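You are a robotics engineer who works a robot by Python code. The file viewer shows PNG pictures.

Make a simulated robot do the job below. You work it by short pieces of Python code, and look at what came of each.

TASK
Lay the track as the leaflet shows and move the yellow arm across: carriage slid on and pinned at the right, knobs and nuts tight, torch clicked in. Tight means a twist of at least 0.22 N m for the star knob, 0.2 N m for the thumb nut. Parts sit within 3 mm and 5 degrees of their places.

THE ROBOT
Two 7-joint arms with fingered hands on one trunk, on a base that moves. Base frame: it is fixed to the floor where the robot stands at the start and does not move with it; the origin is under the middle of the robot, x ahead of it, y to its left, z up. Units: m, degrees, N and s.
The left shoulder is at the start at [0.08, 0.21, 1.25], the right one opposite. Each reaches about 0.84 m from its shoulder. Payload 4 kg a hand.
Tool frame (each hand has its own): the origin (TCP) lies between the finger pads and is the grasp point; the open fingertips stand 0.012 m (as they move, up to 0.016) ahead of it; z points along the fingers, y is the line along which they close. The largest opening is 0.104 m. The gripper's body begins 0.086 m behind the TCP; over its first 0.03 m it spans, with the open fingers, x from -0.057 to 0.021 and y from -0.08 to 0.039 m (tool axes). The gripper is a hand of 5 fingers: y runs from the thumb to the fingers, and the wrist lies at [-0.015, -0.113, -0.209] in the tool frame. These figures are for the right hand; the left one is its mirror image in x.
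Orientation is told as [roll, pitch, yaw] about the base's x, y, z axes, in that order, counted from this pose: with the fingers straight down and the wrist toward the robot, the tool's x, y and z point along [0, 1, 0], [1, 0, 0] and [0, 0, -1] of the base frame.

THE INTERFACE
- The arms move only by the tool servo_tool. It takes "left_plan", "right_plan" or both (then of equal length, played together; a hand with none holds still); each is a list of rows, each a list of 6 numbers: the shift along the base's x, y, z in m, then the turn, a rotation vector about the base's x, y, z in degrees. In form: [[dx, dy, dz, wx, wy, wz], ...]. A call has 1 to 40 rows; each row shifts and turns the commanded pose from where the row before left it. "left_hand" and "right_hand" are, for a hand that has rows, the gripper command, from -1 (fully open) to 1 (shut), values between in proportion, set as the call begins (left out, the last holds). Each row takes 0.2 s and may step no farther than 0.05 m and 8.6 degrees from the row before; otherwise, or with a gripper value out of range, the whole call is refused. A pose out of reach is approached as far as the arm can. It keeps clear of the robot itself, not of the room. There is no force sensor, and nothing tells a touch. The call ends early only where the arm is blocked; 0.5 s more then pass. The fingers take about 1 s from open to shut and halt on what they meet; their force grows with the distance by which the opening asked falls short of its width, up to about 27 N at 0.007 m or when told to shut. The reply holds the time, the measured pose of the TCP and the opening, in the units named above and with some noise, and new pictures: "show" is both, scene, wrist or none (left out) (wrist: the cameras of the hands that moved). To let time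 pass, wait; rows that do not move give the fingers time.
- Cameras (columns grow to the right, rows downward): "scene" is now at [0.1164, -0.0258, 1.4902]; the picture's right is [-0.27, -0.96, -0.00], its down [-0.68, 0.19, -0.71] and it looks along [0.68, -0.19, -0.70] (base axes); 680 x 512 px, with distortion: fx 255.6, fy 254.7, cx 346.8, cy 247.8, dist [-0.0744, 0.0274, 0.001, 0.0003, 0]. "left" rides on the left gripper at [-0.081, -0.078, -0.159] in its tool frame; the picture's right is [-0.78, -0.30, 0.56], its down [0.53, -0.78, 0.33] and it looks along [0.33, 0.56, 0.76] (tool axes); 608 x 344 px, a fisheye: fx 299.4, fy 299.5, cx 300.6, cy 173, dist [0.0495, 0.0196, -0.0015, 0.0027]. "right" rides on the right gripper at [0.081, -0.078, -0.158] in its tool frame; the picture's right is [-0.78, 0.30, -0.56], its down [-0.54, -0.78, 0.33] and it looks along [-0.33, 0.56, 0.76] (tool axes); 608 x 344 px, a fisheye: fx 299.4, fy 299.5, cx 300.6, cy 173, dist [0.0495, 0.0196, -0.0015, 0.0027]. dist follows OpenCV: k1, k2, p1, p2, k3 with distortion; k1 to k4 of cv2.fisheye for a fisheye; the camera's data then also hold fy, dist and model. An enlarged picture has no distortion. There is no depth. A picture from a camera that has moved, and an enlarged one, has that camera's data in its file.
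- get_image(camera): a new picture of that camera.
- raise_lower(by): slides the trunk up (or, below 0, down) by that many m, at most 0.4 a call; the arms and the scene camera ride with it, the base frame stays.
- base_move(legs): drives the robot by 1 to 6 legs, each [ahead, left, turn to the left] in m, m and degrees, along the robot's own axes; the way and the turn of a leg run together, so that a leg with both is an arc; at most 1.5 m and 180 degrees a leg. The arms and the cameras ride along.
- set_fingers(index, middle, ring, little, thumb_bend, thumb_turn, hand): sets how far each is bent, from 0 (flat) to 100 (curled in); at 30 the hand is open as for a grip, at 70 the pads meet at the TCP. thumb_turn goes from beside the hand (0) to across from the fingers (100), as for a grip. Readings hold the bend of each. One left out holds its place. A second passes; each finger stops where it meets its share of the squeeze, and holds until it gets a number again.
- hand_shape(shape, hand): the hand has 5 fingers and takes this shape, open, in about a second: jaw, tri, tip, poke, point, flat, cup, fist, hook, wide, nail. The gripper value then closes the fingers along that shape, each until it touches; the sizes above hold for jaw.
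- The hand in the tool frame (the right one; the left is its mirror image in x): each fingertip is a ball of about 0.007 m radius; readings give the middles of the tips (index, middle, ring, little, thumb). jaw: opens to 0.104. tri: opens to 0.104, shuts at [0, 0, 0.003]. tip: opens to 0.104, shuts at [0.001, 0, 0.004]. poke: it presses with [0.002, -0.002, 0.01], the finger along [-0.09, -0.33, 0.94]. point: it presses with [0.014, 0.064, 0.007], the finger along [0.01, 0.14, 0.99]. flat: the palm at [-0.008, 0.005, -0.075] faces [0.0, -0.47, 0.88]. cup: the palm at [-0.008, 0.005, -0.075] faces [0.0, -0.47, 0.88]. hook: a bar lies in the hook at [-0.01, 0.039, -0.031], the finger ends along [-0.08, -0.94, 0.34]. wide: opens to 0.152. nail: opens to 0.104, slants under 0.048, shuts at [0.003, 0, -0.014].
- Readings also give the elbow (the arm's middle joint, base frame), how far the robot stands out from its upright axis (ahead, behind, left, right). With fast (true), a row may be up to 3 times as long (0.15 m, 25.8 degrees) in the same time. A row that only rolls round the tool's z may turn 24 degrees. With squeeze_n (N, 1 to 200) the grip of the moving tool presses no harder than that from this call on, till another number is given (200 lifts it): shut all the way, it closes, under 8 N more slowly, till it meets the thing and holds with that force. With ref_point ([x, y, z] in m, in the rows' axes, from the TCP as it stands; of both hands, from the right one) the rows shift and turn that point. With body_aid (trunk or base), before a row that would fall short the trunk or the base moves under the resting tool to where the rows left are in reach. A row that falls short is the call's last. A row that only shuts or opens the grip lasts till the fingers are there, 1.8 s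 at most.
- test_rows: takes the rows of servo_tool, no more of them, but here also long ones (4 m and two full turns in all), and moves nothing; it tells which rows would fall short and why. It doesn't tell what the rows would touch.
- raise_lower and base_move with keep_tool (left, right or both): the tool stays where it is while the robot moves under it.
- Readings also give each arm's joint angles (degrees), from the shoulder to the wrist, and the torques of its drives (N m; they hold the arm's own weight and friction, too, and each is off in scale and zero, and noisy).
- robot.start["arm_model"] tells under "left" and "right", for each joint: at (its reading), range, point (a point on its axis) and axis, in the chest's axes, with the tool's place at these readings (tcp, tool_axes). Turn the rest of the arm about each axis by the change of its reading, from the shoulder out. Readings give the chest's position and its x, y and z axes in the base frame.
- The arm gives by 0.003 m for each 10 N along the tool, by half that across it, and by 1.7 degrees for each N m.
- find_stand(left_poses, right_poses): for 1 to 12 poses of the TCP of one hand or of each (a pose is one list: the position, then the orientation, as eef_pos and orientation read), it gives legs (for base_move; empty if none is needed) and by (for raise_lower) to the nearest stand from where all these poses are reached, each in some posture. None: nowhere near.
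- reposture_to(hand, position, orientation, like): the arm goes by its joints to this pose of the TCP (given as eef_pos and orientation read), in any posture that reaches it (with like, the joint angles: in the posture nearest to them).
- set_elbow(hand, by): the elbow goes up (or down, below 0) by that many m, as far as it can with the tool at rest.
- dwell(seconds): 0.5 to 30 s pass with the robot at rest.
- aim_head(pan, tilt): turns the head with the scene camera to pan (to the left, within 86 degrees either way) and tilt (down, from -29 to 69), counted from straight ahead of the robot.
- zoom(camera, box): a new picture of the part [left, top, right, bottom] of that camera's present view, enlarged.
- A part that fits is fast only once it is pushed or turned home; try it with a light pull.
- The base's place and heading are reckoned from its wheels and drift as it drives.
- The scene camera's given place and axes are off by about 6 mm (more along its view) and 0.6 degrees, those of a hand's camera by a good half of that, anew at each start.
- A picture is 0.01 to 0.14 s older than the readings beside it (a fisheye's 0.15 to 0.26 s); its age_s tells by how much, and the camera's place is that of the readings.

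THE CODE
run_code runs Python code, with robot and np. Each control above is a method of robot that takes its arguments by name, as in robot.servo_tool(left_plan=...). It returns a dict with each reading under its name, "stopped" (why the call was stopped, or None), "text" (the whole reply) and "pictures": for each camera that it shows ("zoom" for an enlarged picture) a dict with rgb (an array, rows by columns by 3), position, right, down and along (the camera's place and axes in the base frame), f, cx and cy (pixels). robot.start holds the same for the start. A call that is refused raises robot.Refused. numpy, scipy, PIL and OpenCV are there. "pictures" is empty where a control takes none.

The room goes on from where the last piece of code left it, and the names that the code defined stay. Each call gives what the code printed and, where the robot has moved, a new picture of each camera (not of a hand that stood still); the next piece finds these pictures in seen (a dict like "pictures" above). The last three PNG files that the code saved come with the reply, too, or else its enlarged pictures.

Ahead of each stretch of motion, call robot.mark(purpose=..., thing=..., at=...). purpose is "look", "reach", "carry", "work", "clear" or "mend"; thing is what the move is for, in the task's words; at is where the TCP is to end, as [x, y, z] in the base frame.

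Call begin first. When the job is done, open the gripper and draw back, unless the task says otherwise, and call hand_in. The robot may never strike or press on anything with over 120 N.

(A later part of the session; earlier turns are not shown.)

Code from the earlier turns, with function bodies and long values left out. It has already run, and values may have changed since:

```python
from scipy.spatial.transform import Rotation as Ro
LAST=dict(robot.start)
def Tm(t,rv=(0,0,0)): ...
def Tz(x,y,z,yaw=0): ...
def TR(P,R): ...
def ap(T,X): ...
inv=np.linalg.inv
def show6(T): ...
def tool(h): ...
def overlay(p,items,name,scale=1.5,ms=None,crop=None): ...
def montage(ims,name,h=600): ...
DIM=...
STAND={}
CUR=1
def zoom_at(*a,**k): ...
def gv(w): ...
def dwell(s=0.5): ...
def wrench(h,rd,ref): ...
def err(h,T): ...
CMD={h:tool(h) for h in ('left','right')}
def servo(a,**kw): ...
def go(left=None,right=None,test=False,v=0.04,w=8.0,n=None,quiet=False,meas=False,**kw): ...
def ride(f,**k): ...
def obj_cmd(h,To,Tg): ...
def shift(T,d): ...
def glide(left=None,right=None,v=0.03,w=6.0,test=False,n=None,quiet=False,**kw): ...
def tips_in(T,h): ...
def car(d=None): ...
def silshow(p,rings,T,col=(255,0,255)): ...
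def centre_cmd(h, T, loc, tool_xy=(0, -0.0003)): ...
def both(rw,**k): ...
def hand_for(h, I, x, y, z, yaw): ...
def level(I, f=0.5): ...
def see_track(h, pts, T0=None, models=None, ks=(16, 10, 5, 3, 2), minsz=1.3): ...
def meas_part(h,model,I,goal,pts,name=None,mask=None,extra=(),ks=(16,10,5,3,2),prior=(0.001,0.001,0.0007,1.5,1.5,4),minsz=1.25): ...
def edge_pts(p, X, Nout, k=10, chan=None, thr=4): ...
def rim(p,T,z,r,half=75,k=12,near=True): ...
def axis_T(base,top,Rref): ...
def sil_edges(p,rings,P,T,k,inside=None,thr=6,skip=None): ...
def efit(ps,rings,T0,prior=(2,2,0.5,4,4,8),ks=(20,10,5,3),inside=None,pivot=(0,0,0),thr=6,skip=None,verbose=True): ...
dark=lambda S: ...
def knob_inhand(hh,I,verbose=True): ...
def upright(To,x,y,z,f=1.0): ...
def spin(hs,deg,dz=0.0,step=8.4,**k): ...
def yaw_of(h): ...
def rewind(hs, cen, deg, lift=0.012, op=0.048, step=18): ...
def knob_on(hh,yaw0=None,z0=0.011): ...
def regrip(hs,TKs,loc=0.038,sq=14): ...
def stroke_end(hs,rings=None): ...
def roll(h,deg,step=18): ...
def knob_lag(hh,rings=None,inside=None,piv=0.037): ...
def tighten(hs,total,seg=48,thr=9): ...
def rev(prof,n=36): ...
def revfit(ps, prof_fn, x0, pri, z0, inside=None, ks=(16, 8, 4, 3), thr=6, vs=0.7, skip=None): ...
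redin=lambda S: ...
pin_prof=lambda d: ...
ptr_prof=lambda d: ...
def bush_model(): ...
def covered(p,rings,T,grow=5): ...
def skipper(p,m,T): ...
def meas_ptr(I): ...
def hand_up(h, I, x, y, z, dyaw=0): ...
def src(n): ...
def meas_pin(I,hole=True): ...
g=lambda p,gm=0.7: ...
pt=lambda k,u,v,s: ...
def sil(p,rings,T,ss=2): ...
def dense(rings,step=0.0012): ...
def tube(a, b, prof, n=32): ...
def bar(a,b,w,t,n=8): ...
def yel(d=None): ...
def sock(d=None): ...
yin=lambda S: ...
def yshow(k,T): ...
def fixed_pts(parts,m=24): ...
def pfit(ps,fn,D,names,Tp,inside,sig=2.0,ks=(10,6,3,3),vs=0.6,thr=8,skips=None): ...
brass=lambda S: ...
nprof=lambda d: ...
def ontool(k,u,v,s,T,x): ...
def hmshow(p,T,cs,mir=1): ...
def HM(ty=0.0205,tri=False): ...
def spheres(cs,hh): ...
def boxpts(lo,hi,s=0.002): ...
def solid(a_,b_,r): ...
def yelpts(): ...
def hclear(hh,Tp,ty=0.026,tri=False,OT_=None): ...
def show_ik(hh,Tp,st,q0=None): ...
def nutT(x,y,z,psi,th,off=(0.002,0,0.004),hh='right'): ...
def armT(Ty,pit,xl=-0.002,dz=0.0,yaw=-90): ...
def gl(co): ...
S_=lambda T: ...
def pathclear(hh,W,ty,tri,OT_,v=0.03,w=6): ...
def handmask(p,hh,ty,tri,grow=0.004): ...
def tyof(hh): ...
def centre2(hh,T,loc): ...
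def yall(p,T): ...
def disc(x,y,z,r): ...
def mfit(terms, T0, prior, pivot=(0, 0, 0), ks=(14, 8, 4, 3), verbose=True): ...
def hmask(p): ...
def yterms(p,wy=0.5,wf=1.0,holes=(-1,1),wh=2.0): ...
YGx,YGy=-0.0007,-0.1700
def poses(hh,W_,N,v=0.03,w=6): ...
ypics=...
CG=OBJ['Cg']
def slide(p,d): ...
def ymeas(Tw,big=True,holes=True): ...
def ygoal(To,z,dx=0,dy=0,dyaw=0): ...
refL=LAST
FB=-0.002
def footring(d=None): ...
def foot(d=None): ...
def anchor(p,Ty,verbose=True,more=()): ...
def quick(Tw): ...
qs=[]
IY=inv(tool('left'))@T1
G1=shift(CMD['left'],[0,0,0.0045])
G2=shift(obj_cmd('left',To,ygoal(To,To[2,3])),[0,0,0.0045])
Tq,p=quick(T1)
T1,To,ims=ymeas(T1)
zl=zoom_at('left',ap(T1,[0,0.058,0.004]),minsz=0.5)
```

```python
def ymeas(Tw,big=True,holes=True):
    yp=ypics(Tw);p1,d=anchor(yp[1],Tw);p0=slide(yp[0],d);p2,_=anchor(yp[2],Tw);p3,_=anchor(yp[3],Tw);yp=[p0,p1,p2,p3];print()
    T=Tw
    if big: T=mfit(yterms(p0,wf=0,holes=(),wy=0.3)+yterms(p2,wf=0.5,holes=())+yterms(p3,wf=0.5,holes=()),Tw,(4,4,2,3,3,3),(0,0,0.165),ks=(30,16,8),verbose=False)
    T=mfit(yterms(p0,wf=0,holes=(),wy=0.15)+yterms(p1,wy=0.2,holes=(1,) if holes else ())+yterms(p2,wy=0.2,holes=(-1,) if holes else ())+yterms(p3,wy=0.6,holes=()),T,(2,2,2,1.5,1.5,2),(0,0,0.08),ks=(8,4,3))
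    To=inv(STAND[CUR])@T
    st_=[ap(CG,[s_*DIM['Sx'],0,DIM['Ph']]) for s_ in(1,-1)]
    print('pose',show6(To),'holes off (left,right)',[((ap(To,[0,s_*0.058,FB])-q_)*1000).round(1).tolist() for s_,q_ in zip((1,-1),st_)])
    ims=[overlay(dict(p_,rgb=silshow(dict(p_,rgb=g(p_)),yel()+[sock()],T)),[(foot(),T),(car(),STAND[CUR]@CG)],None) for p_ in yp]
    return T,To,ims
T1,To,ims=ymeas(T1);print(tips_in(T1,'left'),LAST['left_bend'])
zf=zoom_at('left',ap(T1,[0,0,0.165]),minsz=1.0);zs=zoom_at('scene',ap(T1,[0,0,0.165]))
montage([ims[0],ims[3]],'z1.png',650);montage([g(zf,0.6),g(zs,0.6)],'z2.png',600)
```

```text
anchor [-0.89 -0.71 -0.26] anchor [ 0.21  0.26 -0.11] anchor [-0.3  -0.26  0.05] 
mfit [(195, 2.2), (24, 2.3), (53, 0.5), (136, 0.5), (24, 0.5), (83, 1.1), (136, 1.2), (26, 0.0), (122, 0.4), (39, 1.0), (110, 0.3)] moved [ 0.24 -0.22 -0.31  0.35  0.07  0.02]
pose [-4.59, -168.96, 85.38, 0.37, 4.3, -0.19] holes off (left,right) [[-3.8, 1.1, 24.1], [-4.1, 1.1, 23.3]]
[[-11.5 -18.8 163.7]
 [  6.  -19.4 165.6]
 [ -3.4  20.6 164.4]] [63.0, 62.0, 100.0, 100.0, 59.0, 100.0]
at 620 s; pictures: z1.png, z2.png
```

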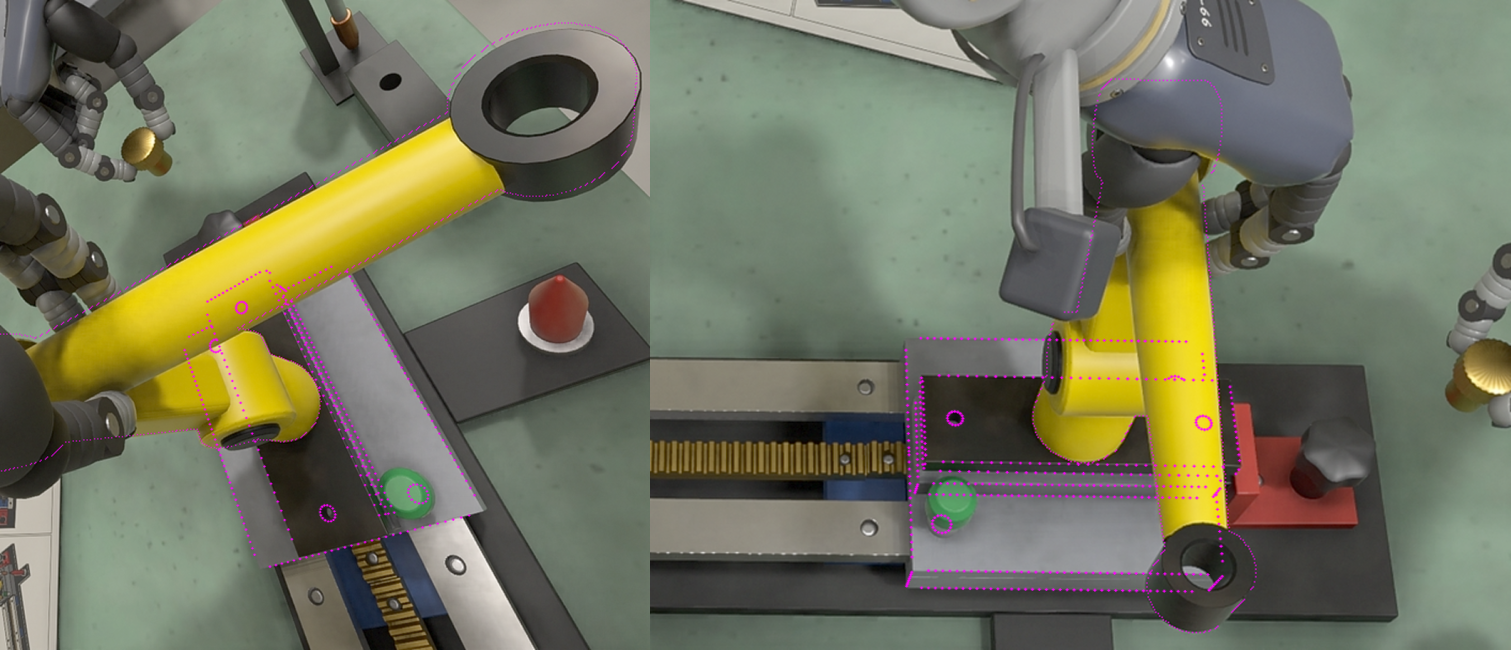

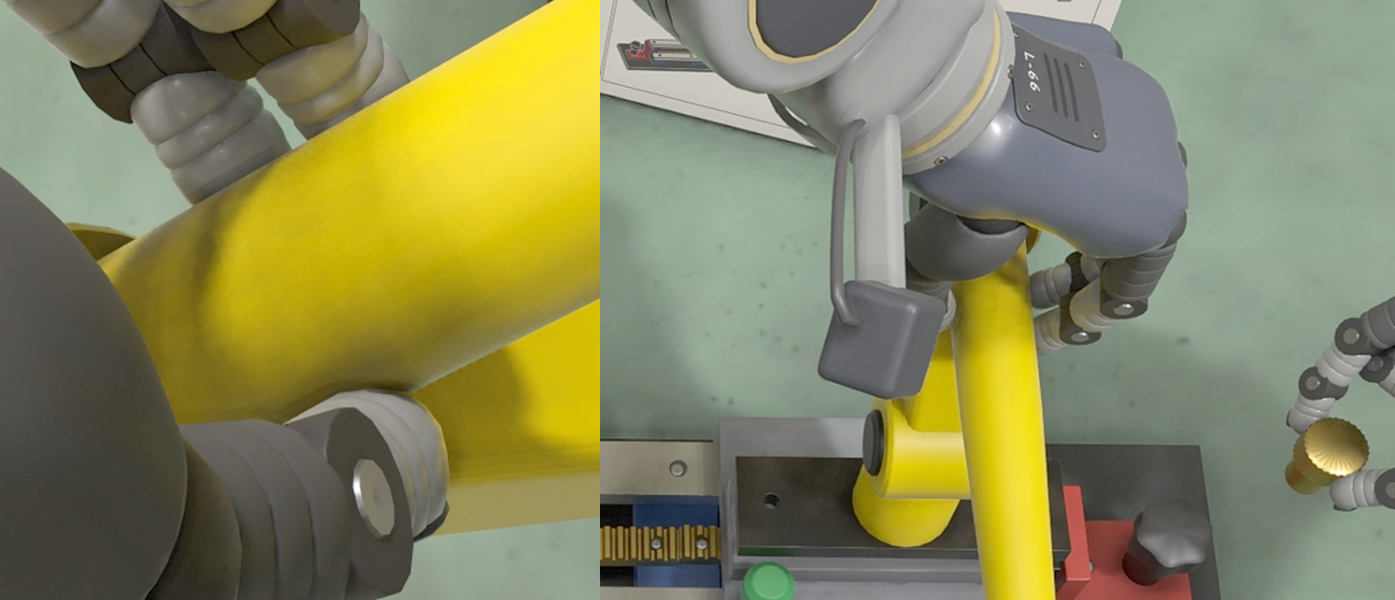

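```python
go(left=shift(CMD['left'],[-0.007,0.0003,-0.003]),v=0.002)
r=ride(robot.set_fingers,index=69,middle=69,thumb_bend=67,hand='left')
print(LAST['left_bend'],LAST['left_fingertips'],LAST['left_width'],LAST['left_shape'],r['text'][:300])
def tyof(hh): t=LAST[hh+'_fingertips'];return (t[0][1]-t[4][1])/2
def hmask(p):
    return np.maximum(*[handmask(p,hh,tyof(hh),LAST[hh+'_fingertips'][1][2]>-0.02) for hh in('left','right')])
T1,To,ims=ymeas(T1@Tm([0,0,0],[0,np.radians(-2),0]));print(tips_in(T1,'left'),err('left',CMD['left']))
montage([ims[1],ims[3]],'z1.png',600)
```

```text
left t 621.4 err [-0.6, -3.05, 2.18, -0.11, -0.39, 0.01] w 0.019 q [-14.7, 103.3, -141.6, 81.6, -35.7, 5.6, 146.4] elbow [-0.044, 0.151, 0.684]
stopped None base [0.3192, -0.3919, -18.9] chest z 1.4603
[62.0, 61.0, 100.0, 100.0, 67.0, 100.0] [[-0.0054, 0.0148, 0.0064], [0.0117, 0.0174, 0.0069], [0.0255, -0.0044, -0.0645], [0.0372, -0.0061, -0.0708], [0.0046, -0.0216, 0.0054]] 0.0238 fingers t: 622.4
left_eef_pos: [0.6418, -0.6859, 1.1156]
left_orientation: [3.6, -1.6, -104.5]
left_width: 0.0238
left_shape: fingers
left_bend: [62.0, 61.0, 100.0, 100.0, 67.0, 100.0]
left_fingertips: [[-0.0054, 0.0148, 0.0064], [0.0117, 0.0174, 0.0069], [0.0255, -0.0044, -0.0645], [0.0372, -0.0061, -0.070
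anchor [0.71 0.32 0.36] anchor [ 0.16  0.36 -0.16] anchor [-0.21 -0.33  0.05] 
mfit [(221, 0.5), (64, 1.1), (56, 0.4), (146, 0.7), (27, 0.3), (79, 1.2), (133, 0.8), (27, 0.3), (120, 0.4), (46, 0.7), (105, 0.1)] moved [ 0.17 -0.07 -0.38  0.17  0.07 -0.07]
pose [-4.57, -169.09, 85.29, 0.35, 2.74, -0.23] holes off (left,right) [[-3.7, 1.0, 24.0], [-4.1, 1.0, 23.3]]
[[ -9.2 -17.3 163.7]
 [  8.  -18.4 165.2]
 [ -2.4  19.9 164.4]] [-0.61 -3.05  2.18 -0.11 -0.39  0.01]
at 623 s; pictures: scene, left, z1.png
```

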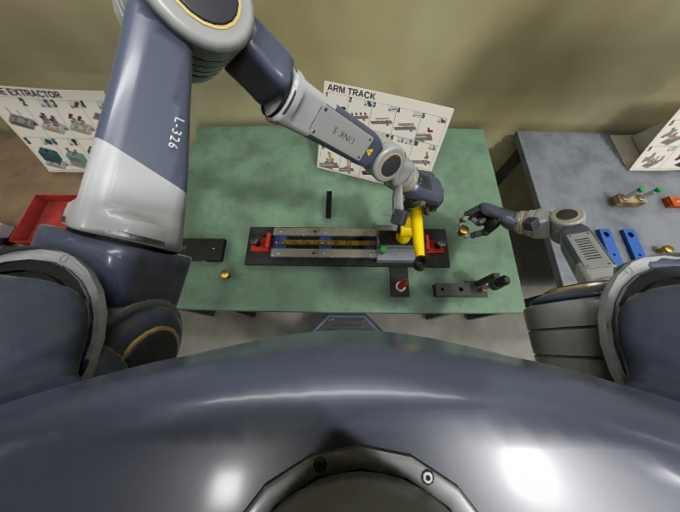

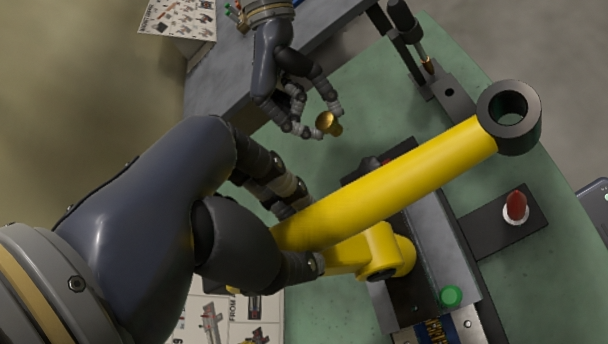

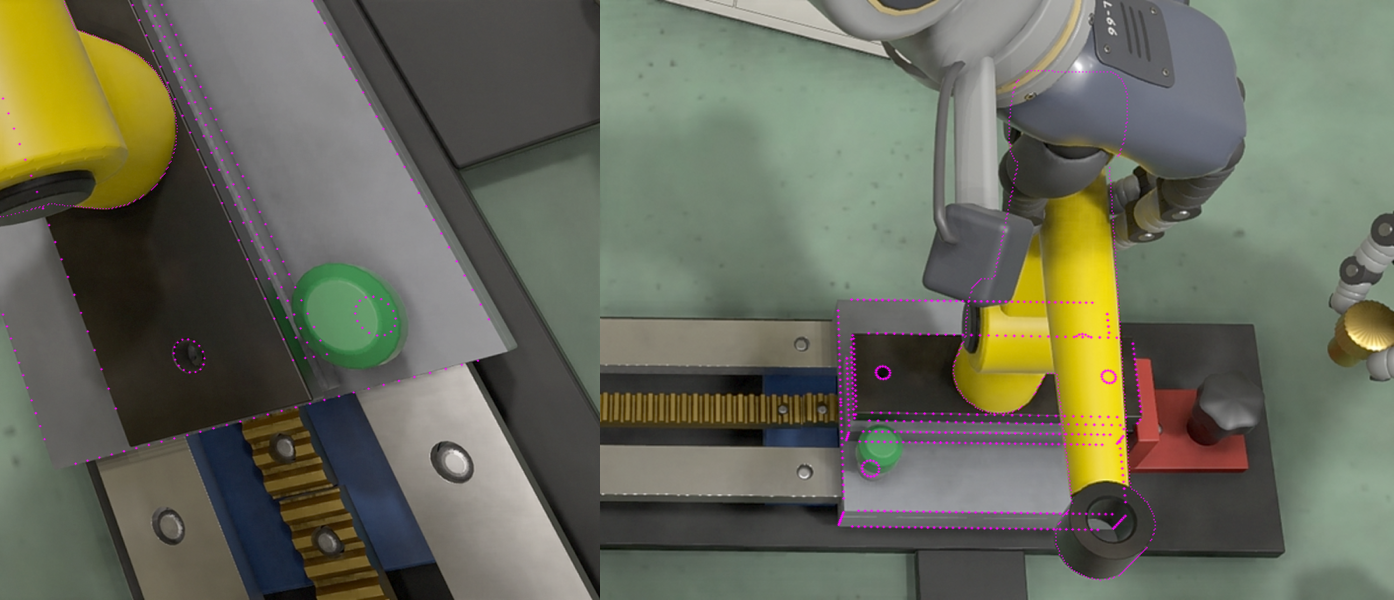

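```python
IY=inv(tool('left'))@T1
go(left=shift(CMD['left'],[0,0,0.0065]),v=0.0015);dwell()
print(wrench('left',LAST,refL),err('left',CMD['left']))
T1,To,ims=ymeas(tool('left')@IY);dwell();Tq,p=quick(T1);print(show6(inv(STAND[CUR])@Tq),LAST['left_width'],LAST['left_bend'],tips_in(T1,'left'))
montage(ims[1:3],'z1.png',600)
```

```text
left t 624.6 err [-1.47, -2.08, -4.12, 0.05, 0.12, 0.09] w 0.0241 q [-14.5, 103.8, -141.4, 82.0, -35.4, 6.1, 146.3] elbow [-0.043, 0.151, 0.687]
(array([0.0622, 3.1846, 3.1162]), array([-0.9141,  0.9392, -0.7706])) [-1.28 -2.33 -3.92  0.06  0.02  0.1 ]
anchor [-1.    0.31  0.05] anchor [ 0.19  0.48 -0.12] anchor [-0.22 -0.26  0.04] 
mfit [(214, 2.0), (41, 3.0), (56, 1.0), (137, 0.5), (27, 0.5), (84, 1.0), (144, 1.1), (27, 0.4), (126, 0.5), (37, 0.4), (86, 1.0)] moved [ 0.16 -0.34 -0.16  0.55 -0.03 -0.3 ]
pose [-3.13, -168.11, 85.18, 0.79, 2.13, 2.81] holes off (left,right) [[-5.3, 1.9, 24.3], [0.5, 2.0, 22.7]]
[-4.11, -169.16, 85.22, 0.37, 2.44, 3.59] 0.0242 [61.0, 61.0, 100.0, 100.0, 68.0, 100.0] [[ -9.6 -18.3 165. ]
 [  6.2 -18.2 165.5]
 [ -3.5  20.5 165.5]]
at 626 s; pictures: scene, z1.png
```

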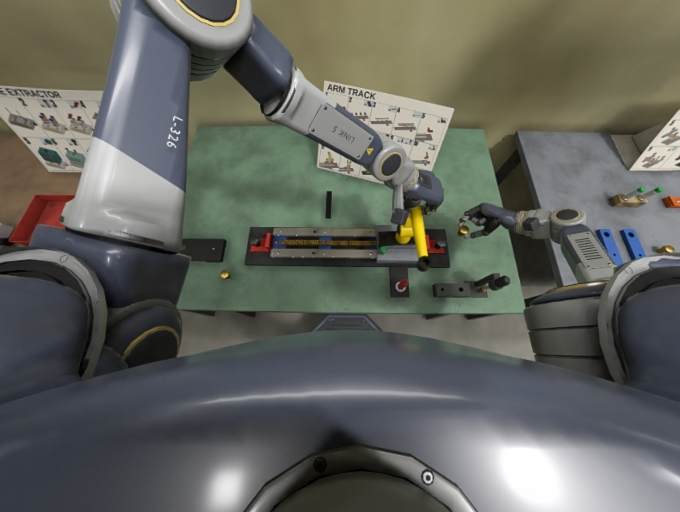

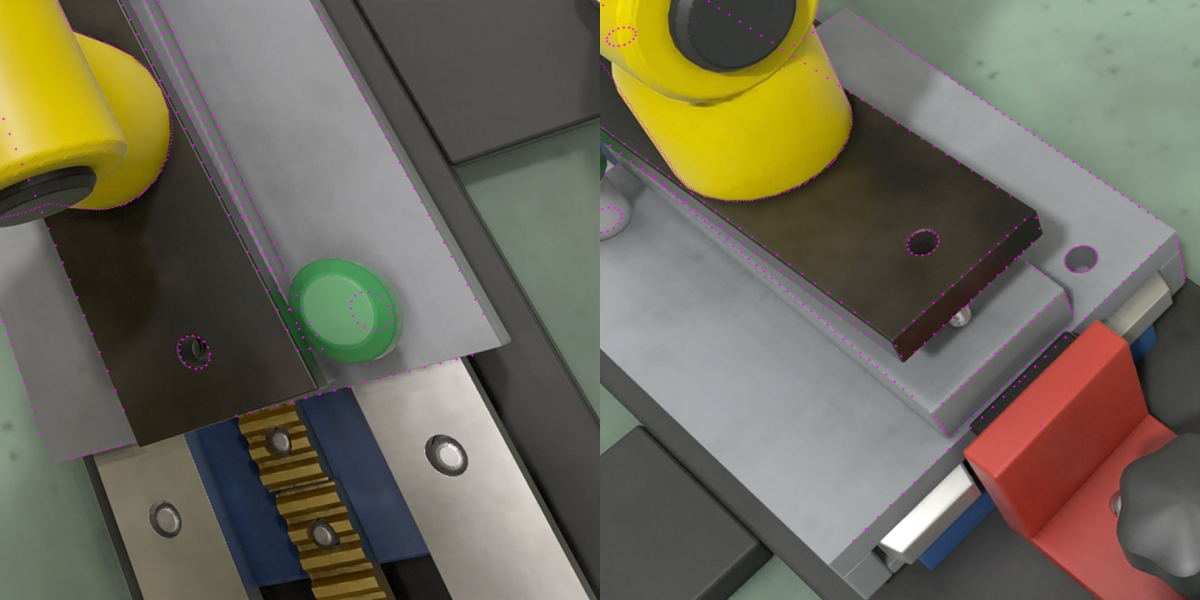

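```python
T1,To,ims=ymeas(Tq);print(LAST['left_fingertips'])
zl=zoom_at('left',ap(T1,[0,0.058,0.004]),minsz=0.5);montage(ims[1:3]+[g(zl,0.45)],'z1.png',600)
```

```text
anchor [-1.11 -0.83 -0.02] anchor [ 0.27  0.46 -0.28] anchor [-0.24 -0.17  0.03] 
mfit [(227, 0.5), (66, 1.1), (63, 1.0), (142, 0.5), (32, 0.5), (75, 1.4), (130, 1.1), (22, 0.4), (128, 0.5), (39, 0.5), (89, 0.5)] moved [ 0.12 -0.05 -0.48  0.34 -0.08 -0.09]
pose [-3.9, -168.24, 85.06, 0.71, 2.38, 3.52] holes off (left,right) [[-6.8, 1.7, 24.1], [0.4, 1.9, 22.7]]
[[-0.0046, 0.0157, 0.0061], [0.0112, 0.0161, 0.0071], [0.0255, -0.0044, -0.0645], [0.0372, -0.0061, -0.0708], [0.003, -0.0229, 0.0048]]
at 626 s; pictures: z1.png
```

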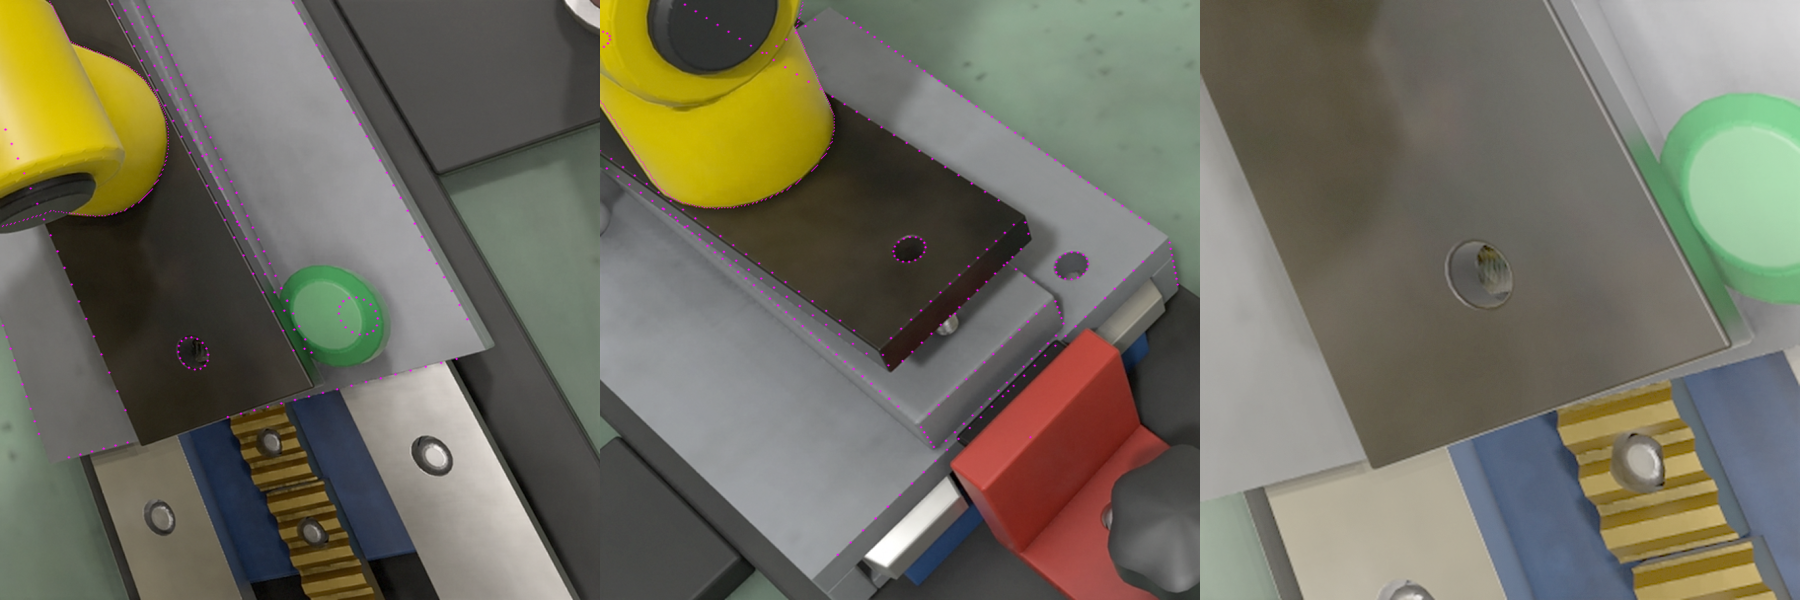

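```python
IY=inv(tool('left'))@T1
sR=ap(CG,[-DIM['Sx'],0,0.066])
def about(hh,c,yaw,d=(0,0,0)): return STAND[CUR]@Tm(np.array(c)+d)@Tz(0,0,0,yaw)@Tm(-np.array(c))@inv(STAND[CUR])@CMD[hh]
G=about('left',sR,-3.5,np.array([-0.0003,-0.002,0]))
go(left=G,v=0.001,w=0.6);dwell()
print(wrench('left',LAST,refL),err('left',CMD['left']))
T1,To,ims=ymeas(tool('left')@IY)
zl=zoom_at('left',ap(T1,[0,0.058,0.004]),minsz=0.5);montage(ims[1:3]+[g(zl,0.45)],'z1.png',600)
```

```text
left t 627.3 err [-0.77, -2.12, -2.22, 0.26, 0.02, 0.3] w 0.0242 q [-12.2, 101.4, -137.2, 79.5, -37.0, 10.8, 141.9] elbow [-0.037, 0.163, 0.674]
(array([-2.4397,  0.9921,  1.4732]), array([ 0.0596, -0.4825,  0.4297])) [-1.28 -2.19 -2.22  0.36  0.13  0.29]
anchor [-0.71  0.53  0.31] anchor [0.09 0.34 0.18] anchor [-0.31 -0.15  0.04] 
mfit [(235, 0.5), (49, 1.0), (54, 0.6), (137, 0.5), (28, 0.5), (74, 1.1), (127, 0.6), (26, 0.4), (125, 0.5), (45, 0.5), (85, 0.4)] moved [ 0.29  0.05 -0.68  0.33 -0.02 -0.05]
pose [-8.21, -170.37, 85.7, 0.61, 4.95, 1.91] holes off (left,right) [[-9.6, -0.3, 24.7], [-5.7, -0.3, 23.4]]
at 628 s; pictures: scene, left, z1.png
```

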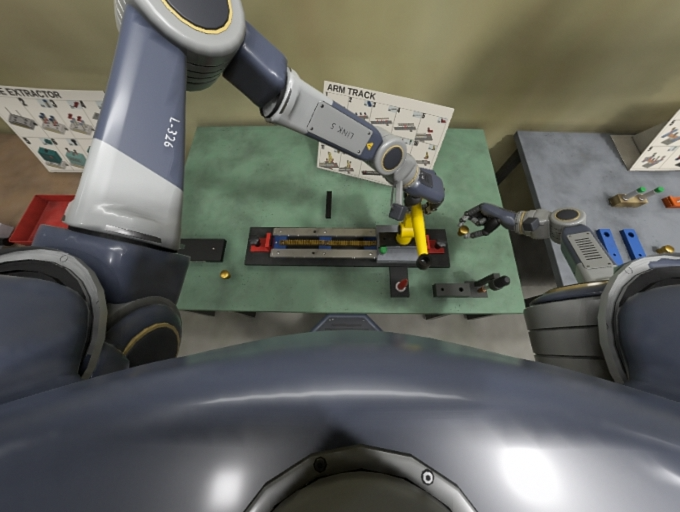

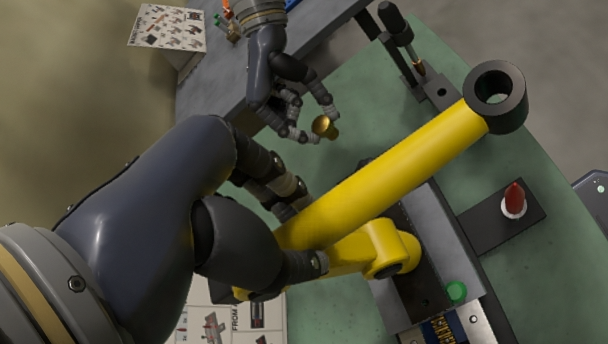

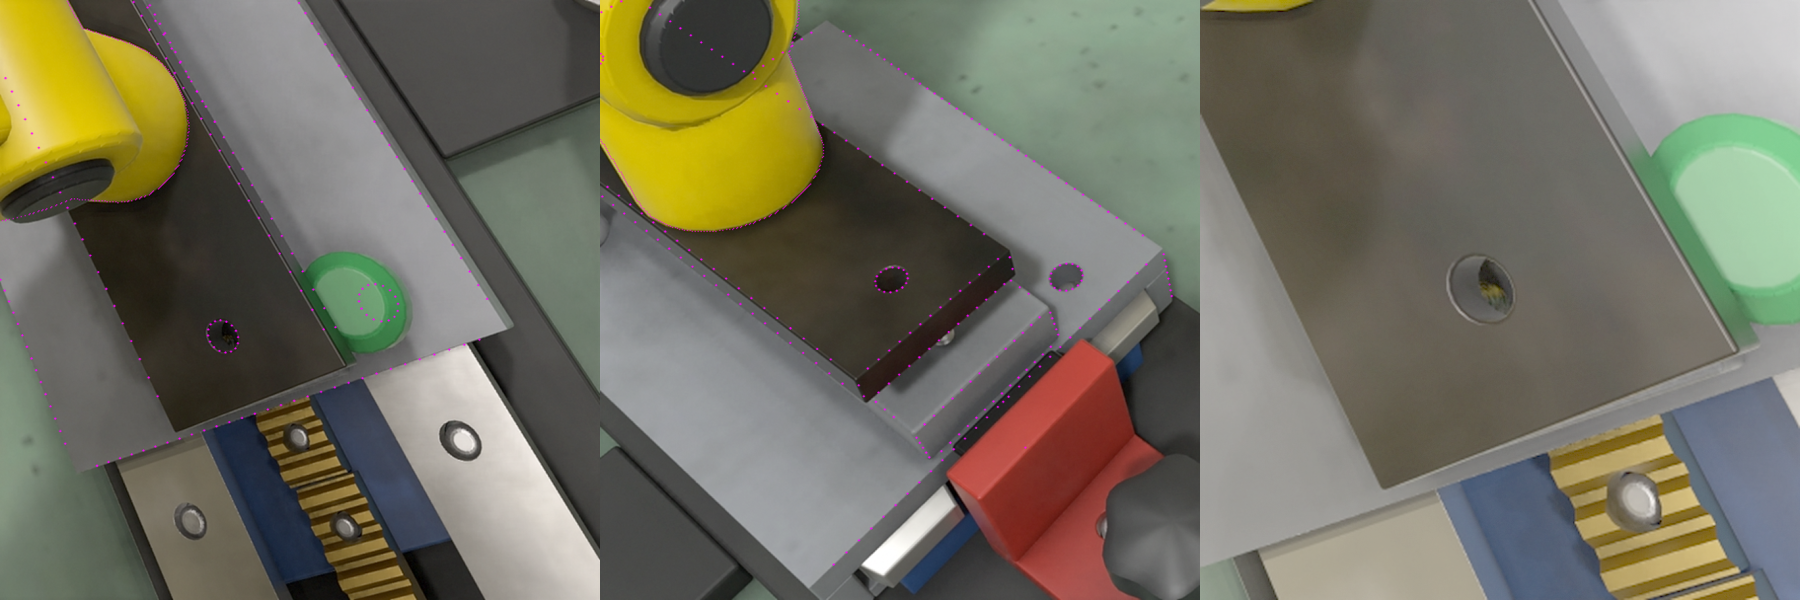

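```python
IY=inv(tool('left'))@T1
def ygoal(To,z,dx=0,dy=0,dyaw=0):
    yaw=np.degrees(np.arctan2(To[1,0],To[0,0]));R_=Ro.from_euler('z',-0.05+dyaw-yaw,degrees=True).as_matrix()@To[:3,:3]
    return TR(np.array([YGx+dx,YGy-0.0001+dy,z+FB])-R_@[0,0,FB],R_)
G1=shift(CMD['left'],[0,0,0.002]);G2=obj_cmd('left',To,ygoal(To,To[2,3]+0.002))
go(left=[G1,G2],v=0.001,w=0.4);dwell(1.0)
print(wrench('left',LAST,refL),err('left',CMD['left']))
T1,To,ims=ymeas(tool('left')@IY);dwell();T1,To,ims=ymeas(T1);print(tips_in(T1,'left'))
zl=zoom_at('left',ap(T1,[0,0.058,0.004]),minsz=0.5);montage(ims[1:3]+[g(zl,0.45)],'z1.png',600)
```

```text
left t 630.1 err [-2.12, -2.81, -0.71, 0.15, -0.48, 0.27] w 0.0245 q [-10.4, 99.9, -134.2, 77.8, -37.7, 14.1, 138.0] elbow [-0.032, 0.171, 0.664]
(array([-4.364 ,  3.6095,  0.654 ]), array([-0.3121, -1.0504,  0.7867])) [-2.22 -2.84 -0.71  0.16 -0.28  0.26]
anchor [-1.43  0.81  0.27] anchor [ 0.34  0.46 -0.3 ] anchor [-0.33 -0.31  0.06] 
mfit [(240, 1.0), (25, 1.4), (60, 0.5), (127, 0.5), (28, 0.5), (76, 1.6), (130, 1.0), (27, 0.5), (136, 0.5), (52, 0.5), (90, 0.5)] moved [ 0.32  0.03 -0.68  0.21 -0.16 -0.03]
pose [-6.69, -171.45, 89.32, 0.41, 6.93, 0.75] holes off (left,right) [[-7.0, -1.4, 28.1], [-5.4, -1.4, 27.3]]
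anchor [-1.35  0.9   0.24] anchor [ 0.18  0.58 -0.12] anchor [-0.28 -0.36  0.04] 
mfit [(234, 1.5), (30, 1.6), (66, 0.5), (121, 0.5), (26, 0.5), (83, 1.5), (135, 0.9), (27, 0.4), (138, 0.1), (52, 0.5), (91, 0.0)] moved [ 0.35  0.05 -0.71  0.2  -0.14 -0.05]
pose [-6.6, -171.54, 89.3, 0.36, 6.89, 0.79] holes off (left,right) [[-6.9, -1.5, 28.0], [-5.2, -1.5, 27.3]]
[[-10.9 -17.3 165.8]
 [  4.9 -18.1 167.6]
 [ -3.1  21.3 166.4]]
at 632 s; pictures: scene, left, z1.png
```

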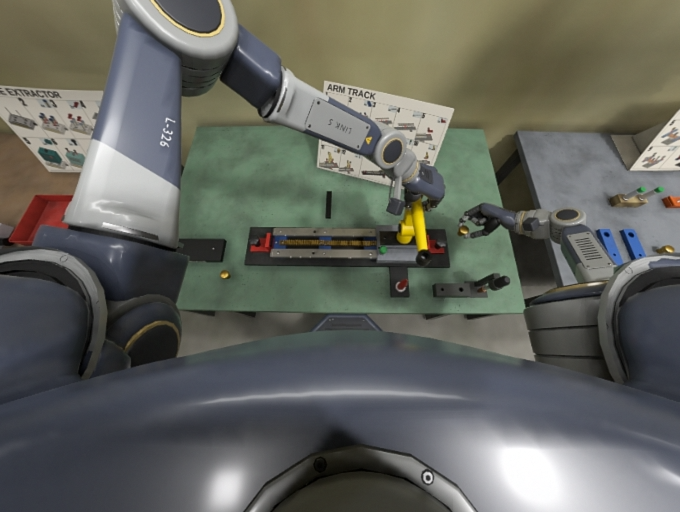

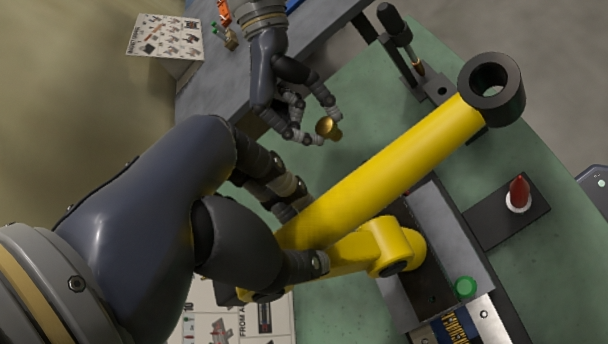

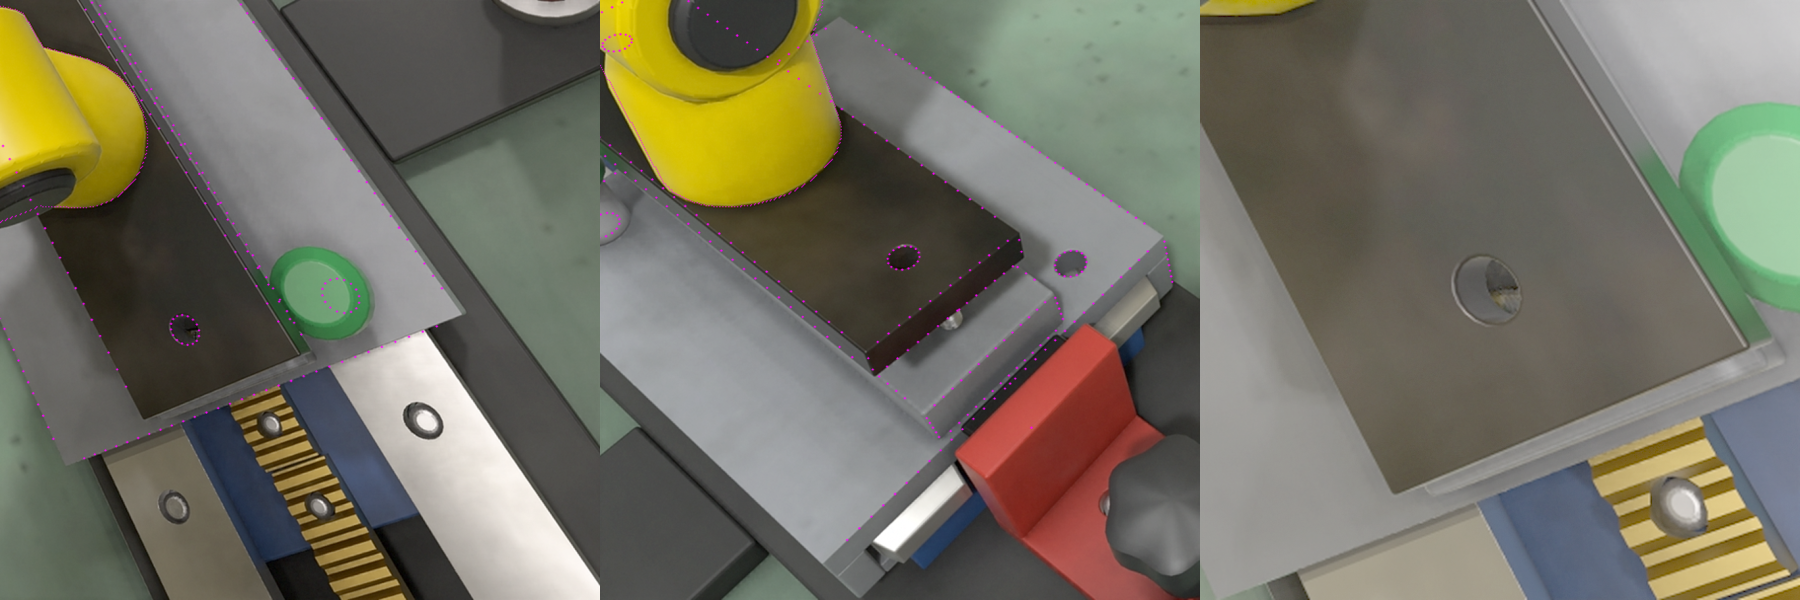

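```python
IY=inv(tool('left'))@T1
robot.mark(purpose='carry',thing='yellow arm',at=obj_cmd('left',To,ygoal(To,0.0617))[:3,3].tolist())
G2=obj_cmd('left',To,ygoal(To,To[2,3]-0.002))
glide(left=G2,v=0.001,w=0.3);dwell(0.6)
T1,To,ims=ymeas(tool('left')@IY);print(tips_in(T1,'left'),err('left',CMD['left']))
zl=zoom_at('left',ap(T1,[0,0.058,0.004]),minsz=0.5);montage(ims[1:3]+[g(zl,0.45)],'z1.png',600)
```

```text
left 10 rows t 633.8 err [-2.13, -4.0, -1.0, 0.16, -0.09, -0.11] w 0.0245 q [-9.2, 98.1, -132.1, 75.7, -37.9, 16.9, 135.3] elbow [-0.033, 0.177, 0.654]
anchor [-1.17 -0.81  0.27] anchor [-0.34 -0.26  0.92] anchor [-0.29 -0.31  0.03] 
mfit [(260, 0.6), (37, 2.2), (61, 0.5), (141, 0.5), (30, 0.0), (90, 0.8), (137, 1.0), (28, 0.4), (151, 0.4), (54, 0.7), (105, 0.5)] moved [ 0.17  0.02 -0.41  0.24 -0.05  0.08]
pose [-0.91, -169.9, 87.32, 0.39, 7.19, -0.03] holes off (left,right) [[-0.4, 0.2, 26.1], [-0.4, 0.2, 25.3]]
[[-11.1 -18.6 165.8]
 [  4.6 -19.5 167.7]
 [ -3.1  19.9 166.4]] [-1.91 -4.02 -0.7   0.06 -0.08 -0.1 ]
at 634 s; pictures: scene, left, z1.png
```

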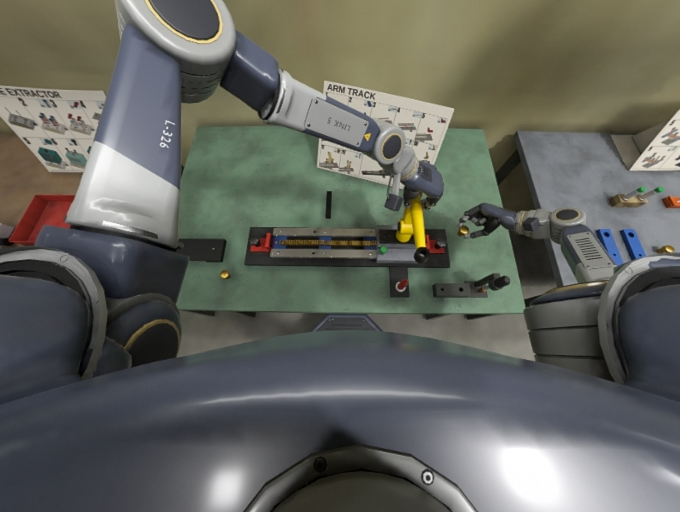

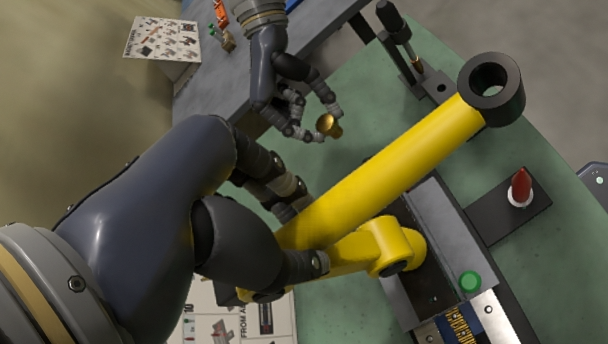

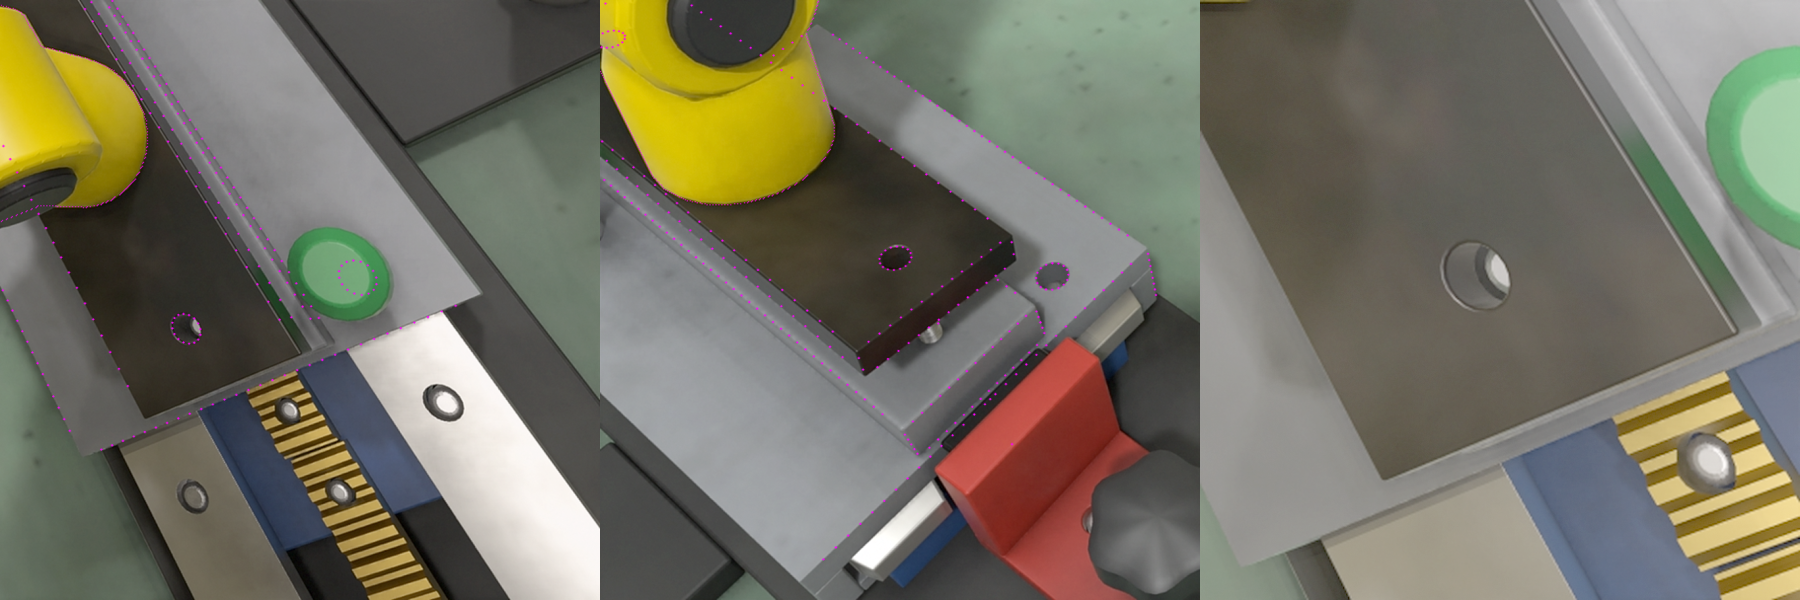

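```python
IY=inv(tool('left'))@T1;refL=LAST
go(left=shift(CMD['left'],[0,0,-0.0075]),v=0.0015);dwell()
print(wrench('left',LAST,refL),err('left',CMD['left']))
T1,To,ims=ymeas(tool('left')@IY)
zl=zoom_at('left',ap(T1,[0,0.058,0.004]),minsz=0.5);montage(ims[1:3]+[g(zl,0.45)],'z1.png',600)
```

```text
left t 636.1 err [-2.42, -4.09, 1.5, 0.05, -0.18, -0.1] w 0.002 q [-9.4, 97.5, -132.3, 75.2, -37.8, 16.6, 134.9] elbow [-0.031, 0.178, 0.652]
(array([-0.7414, -2.3293,  9.7637]), array([ 0.6177, -0.0636,  0.1001])) [-2.51 -1.69  3.    0.06 -0.08 -0.  ]
anchor [-1.71  1.37  0.23] anchor [-1.93 -1.54  0.86] anchor [-0.11 -0.32  0.01] 
mfit [(39, 2.0), (7, 2.1), (24, 2.0), (104, 1.0), (15, 1.7), (41, 1.5), (105, 1.4), (11, 0.6), (107, 0.9), (20, 1.9), (82, 1.0)] moved [ 0.14  0.1  -1.22  0.03 -0.26  0.34]
pose [-2.29, -169.11, 74.77, -0.44, 6.6, -2.0] holes off (left,right) [[0.1, 0.9, 12.7], [-3.6, 1.0, 13.6]]
at 637 s; pictures: scene, left, z1.png
```

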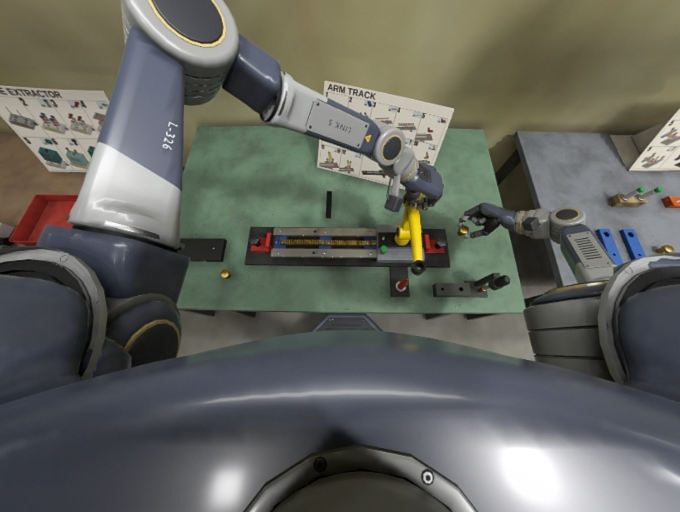

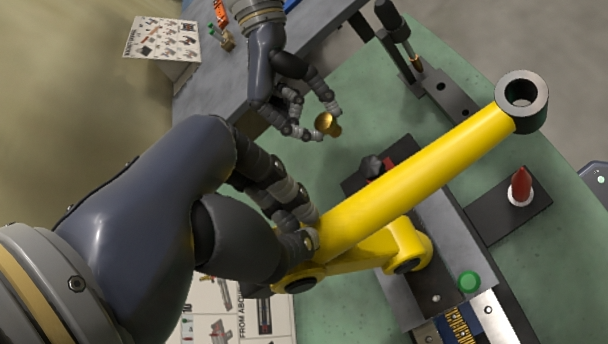

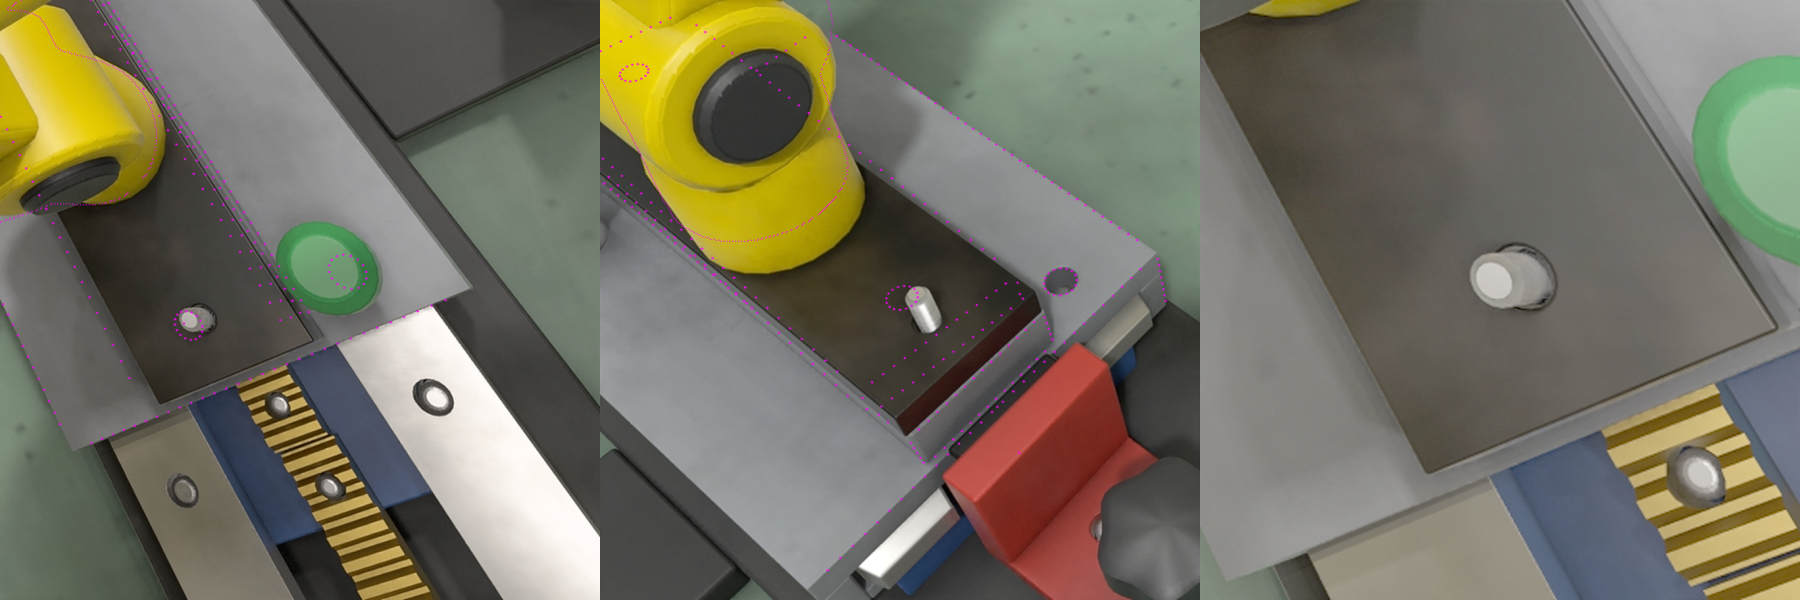

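```python
YG=Tz(YGx,YGy,0.0617)
T1,To,ims=ymeas(STAND[CUR]@YG);print(tips_in(T1,'left'),LAST['left_fingertips'])
montage(ims[:2],'z1.png',650);montage(ims[2:],'z2.png',650)
```

```text
anchor [-1.62  1.45  0.18] anchor [-1.41 -0.98 -0.02] anchor [-0.08 -0.27  0.07] 
mfit [(299, 1.1), (51, 1.3), (56, 1.7), (126, 0.3), (27, 1.5), (58, 3.1), (139, 0.5), (23, 1.6), (164, 0.4), (40, 0.3), (86, 1.1)] moved [ 0.65  0.12 -0.7   0.19 -0.29  0.05]
pose [-0.18, -169.84, 62.41, 0.43, 0.21, 0.13] holes off (left,right) [[0.4, 0.2, 1.2], [0.8, 0.2, 0.3]]
[[  7.8  -8.1 189.8]
 [ 23.4  -7.7 190.4]
 [ 13.4   6.6 190.2]] [[-0.0046, 0.0078, 0.0031], [0.011, 0.0069, 0.0034], [0.0255, -0.0044, -0.0645], [0.0372, -0.0061, -0.0708], [0.0006, -0.0071, 0.0025]]
at 637 s; pictures: z1.png, z2.png
```

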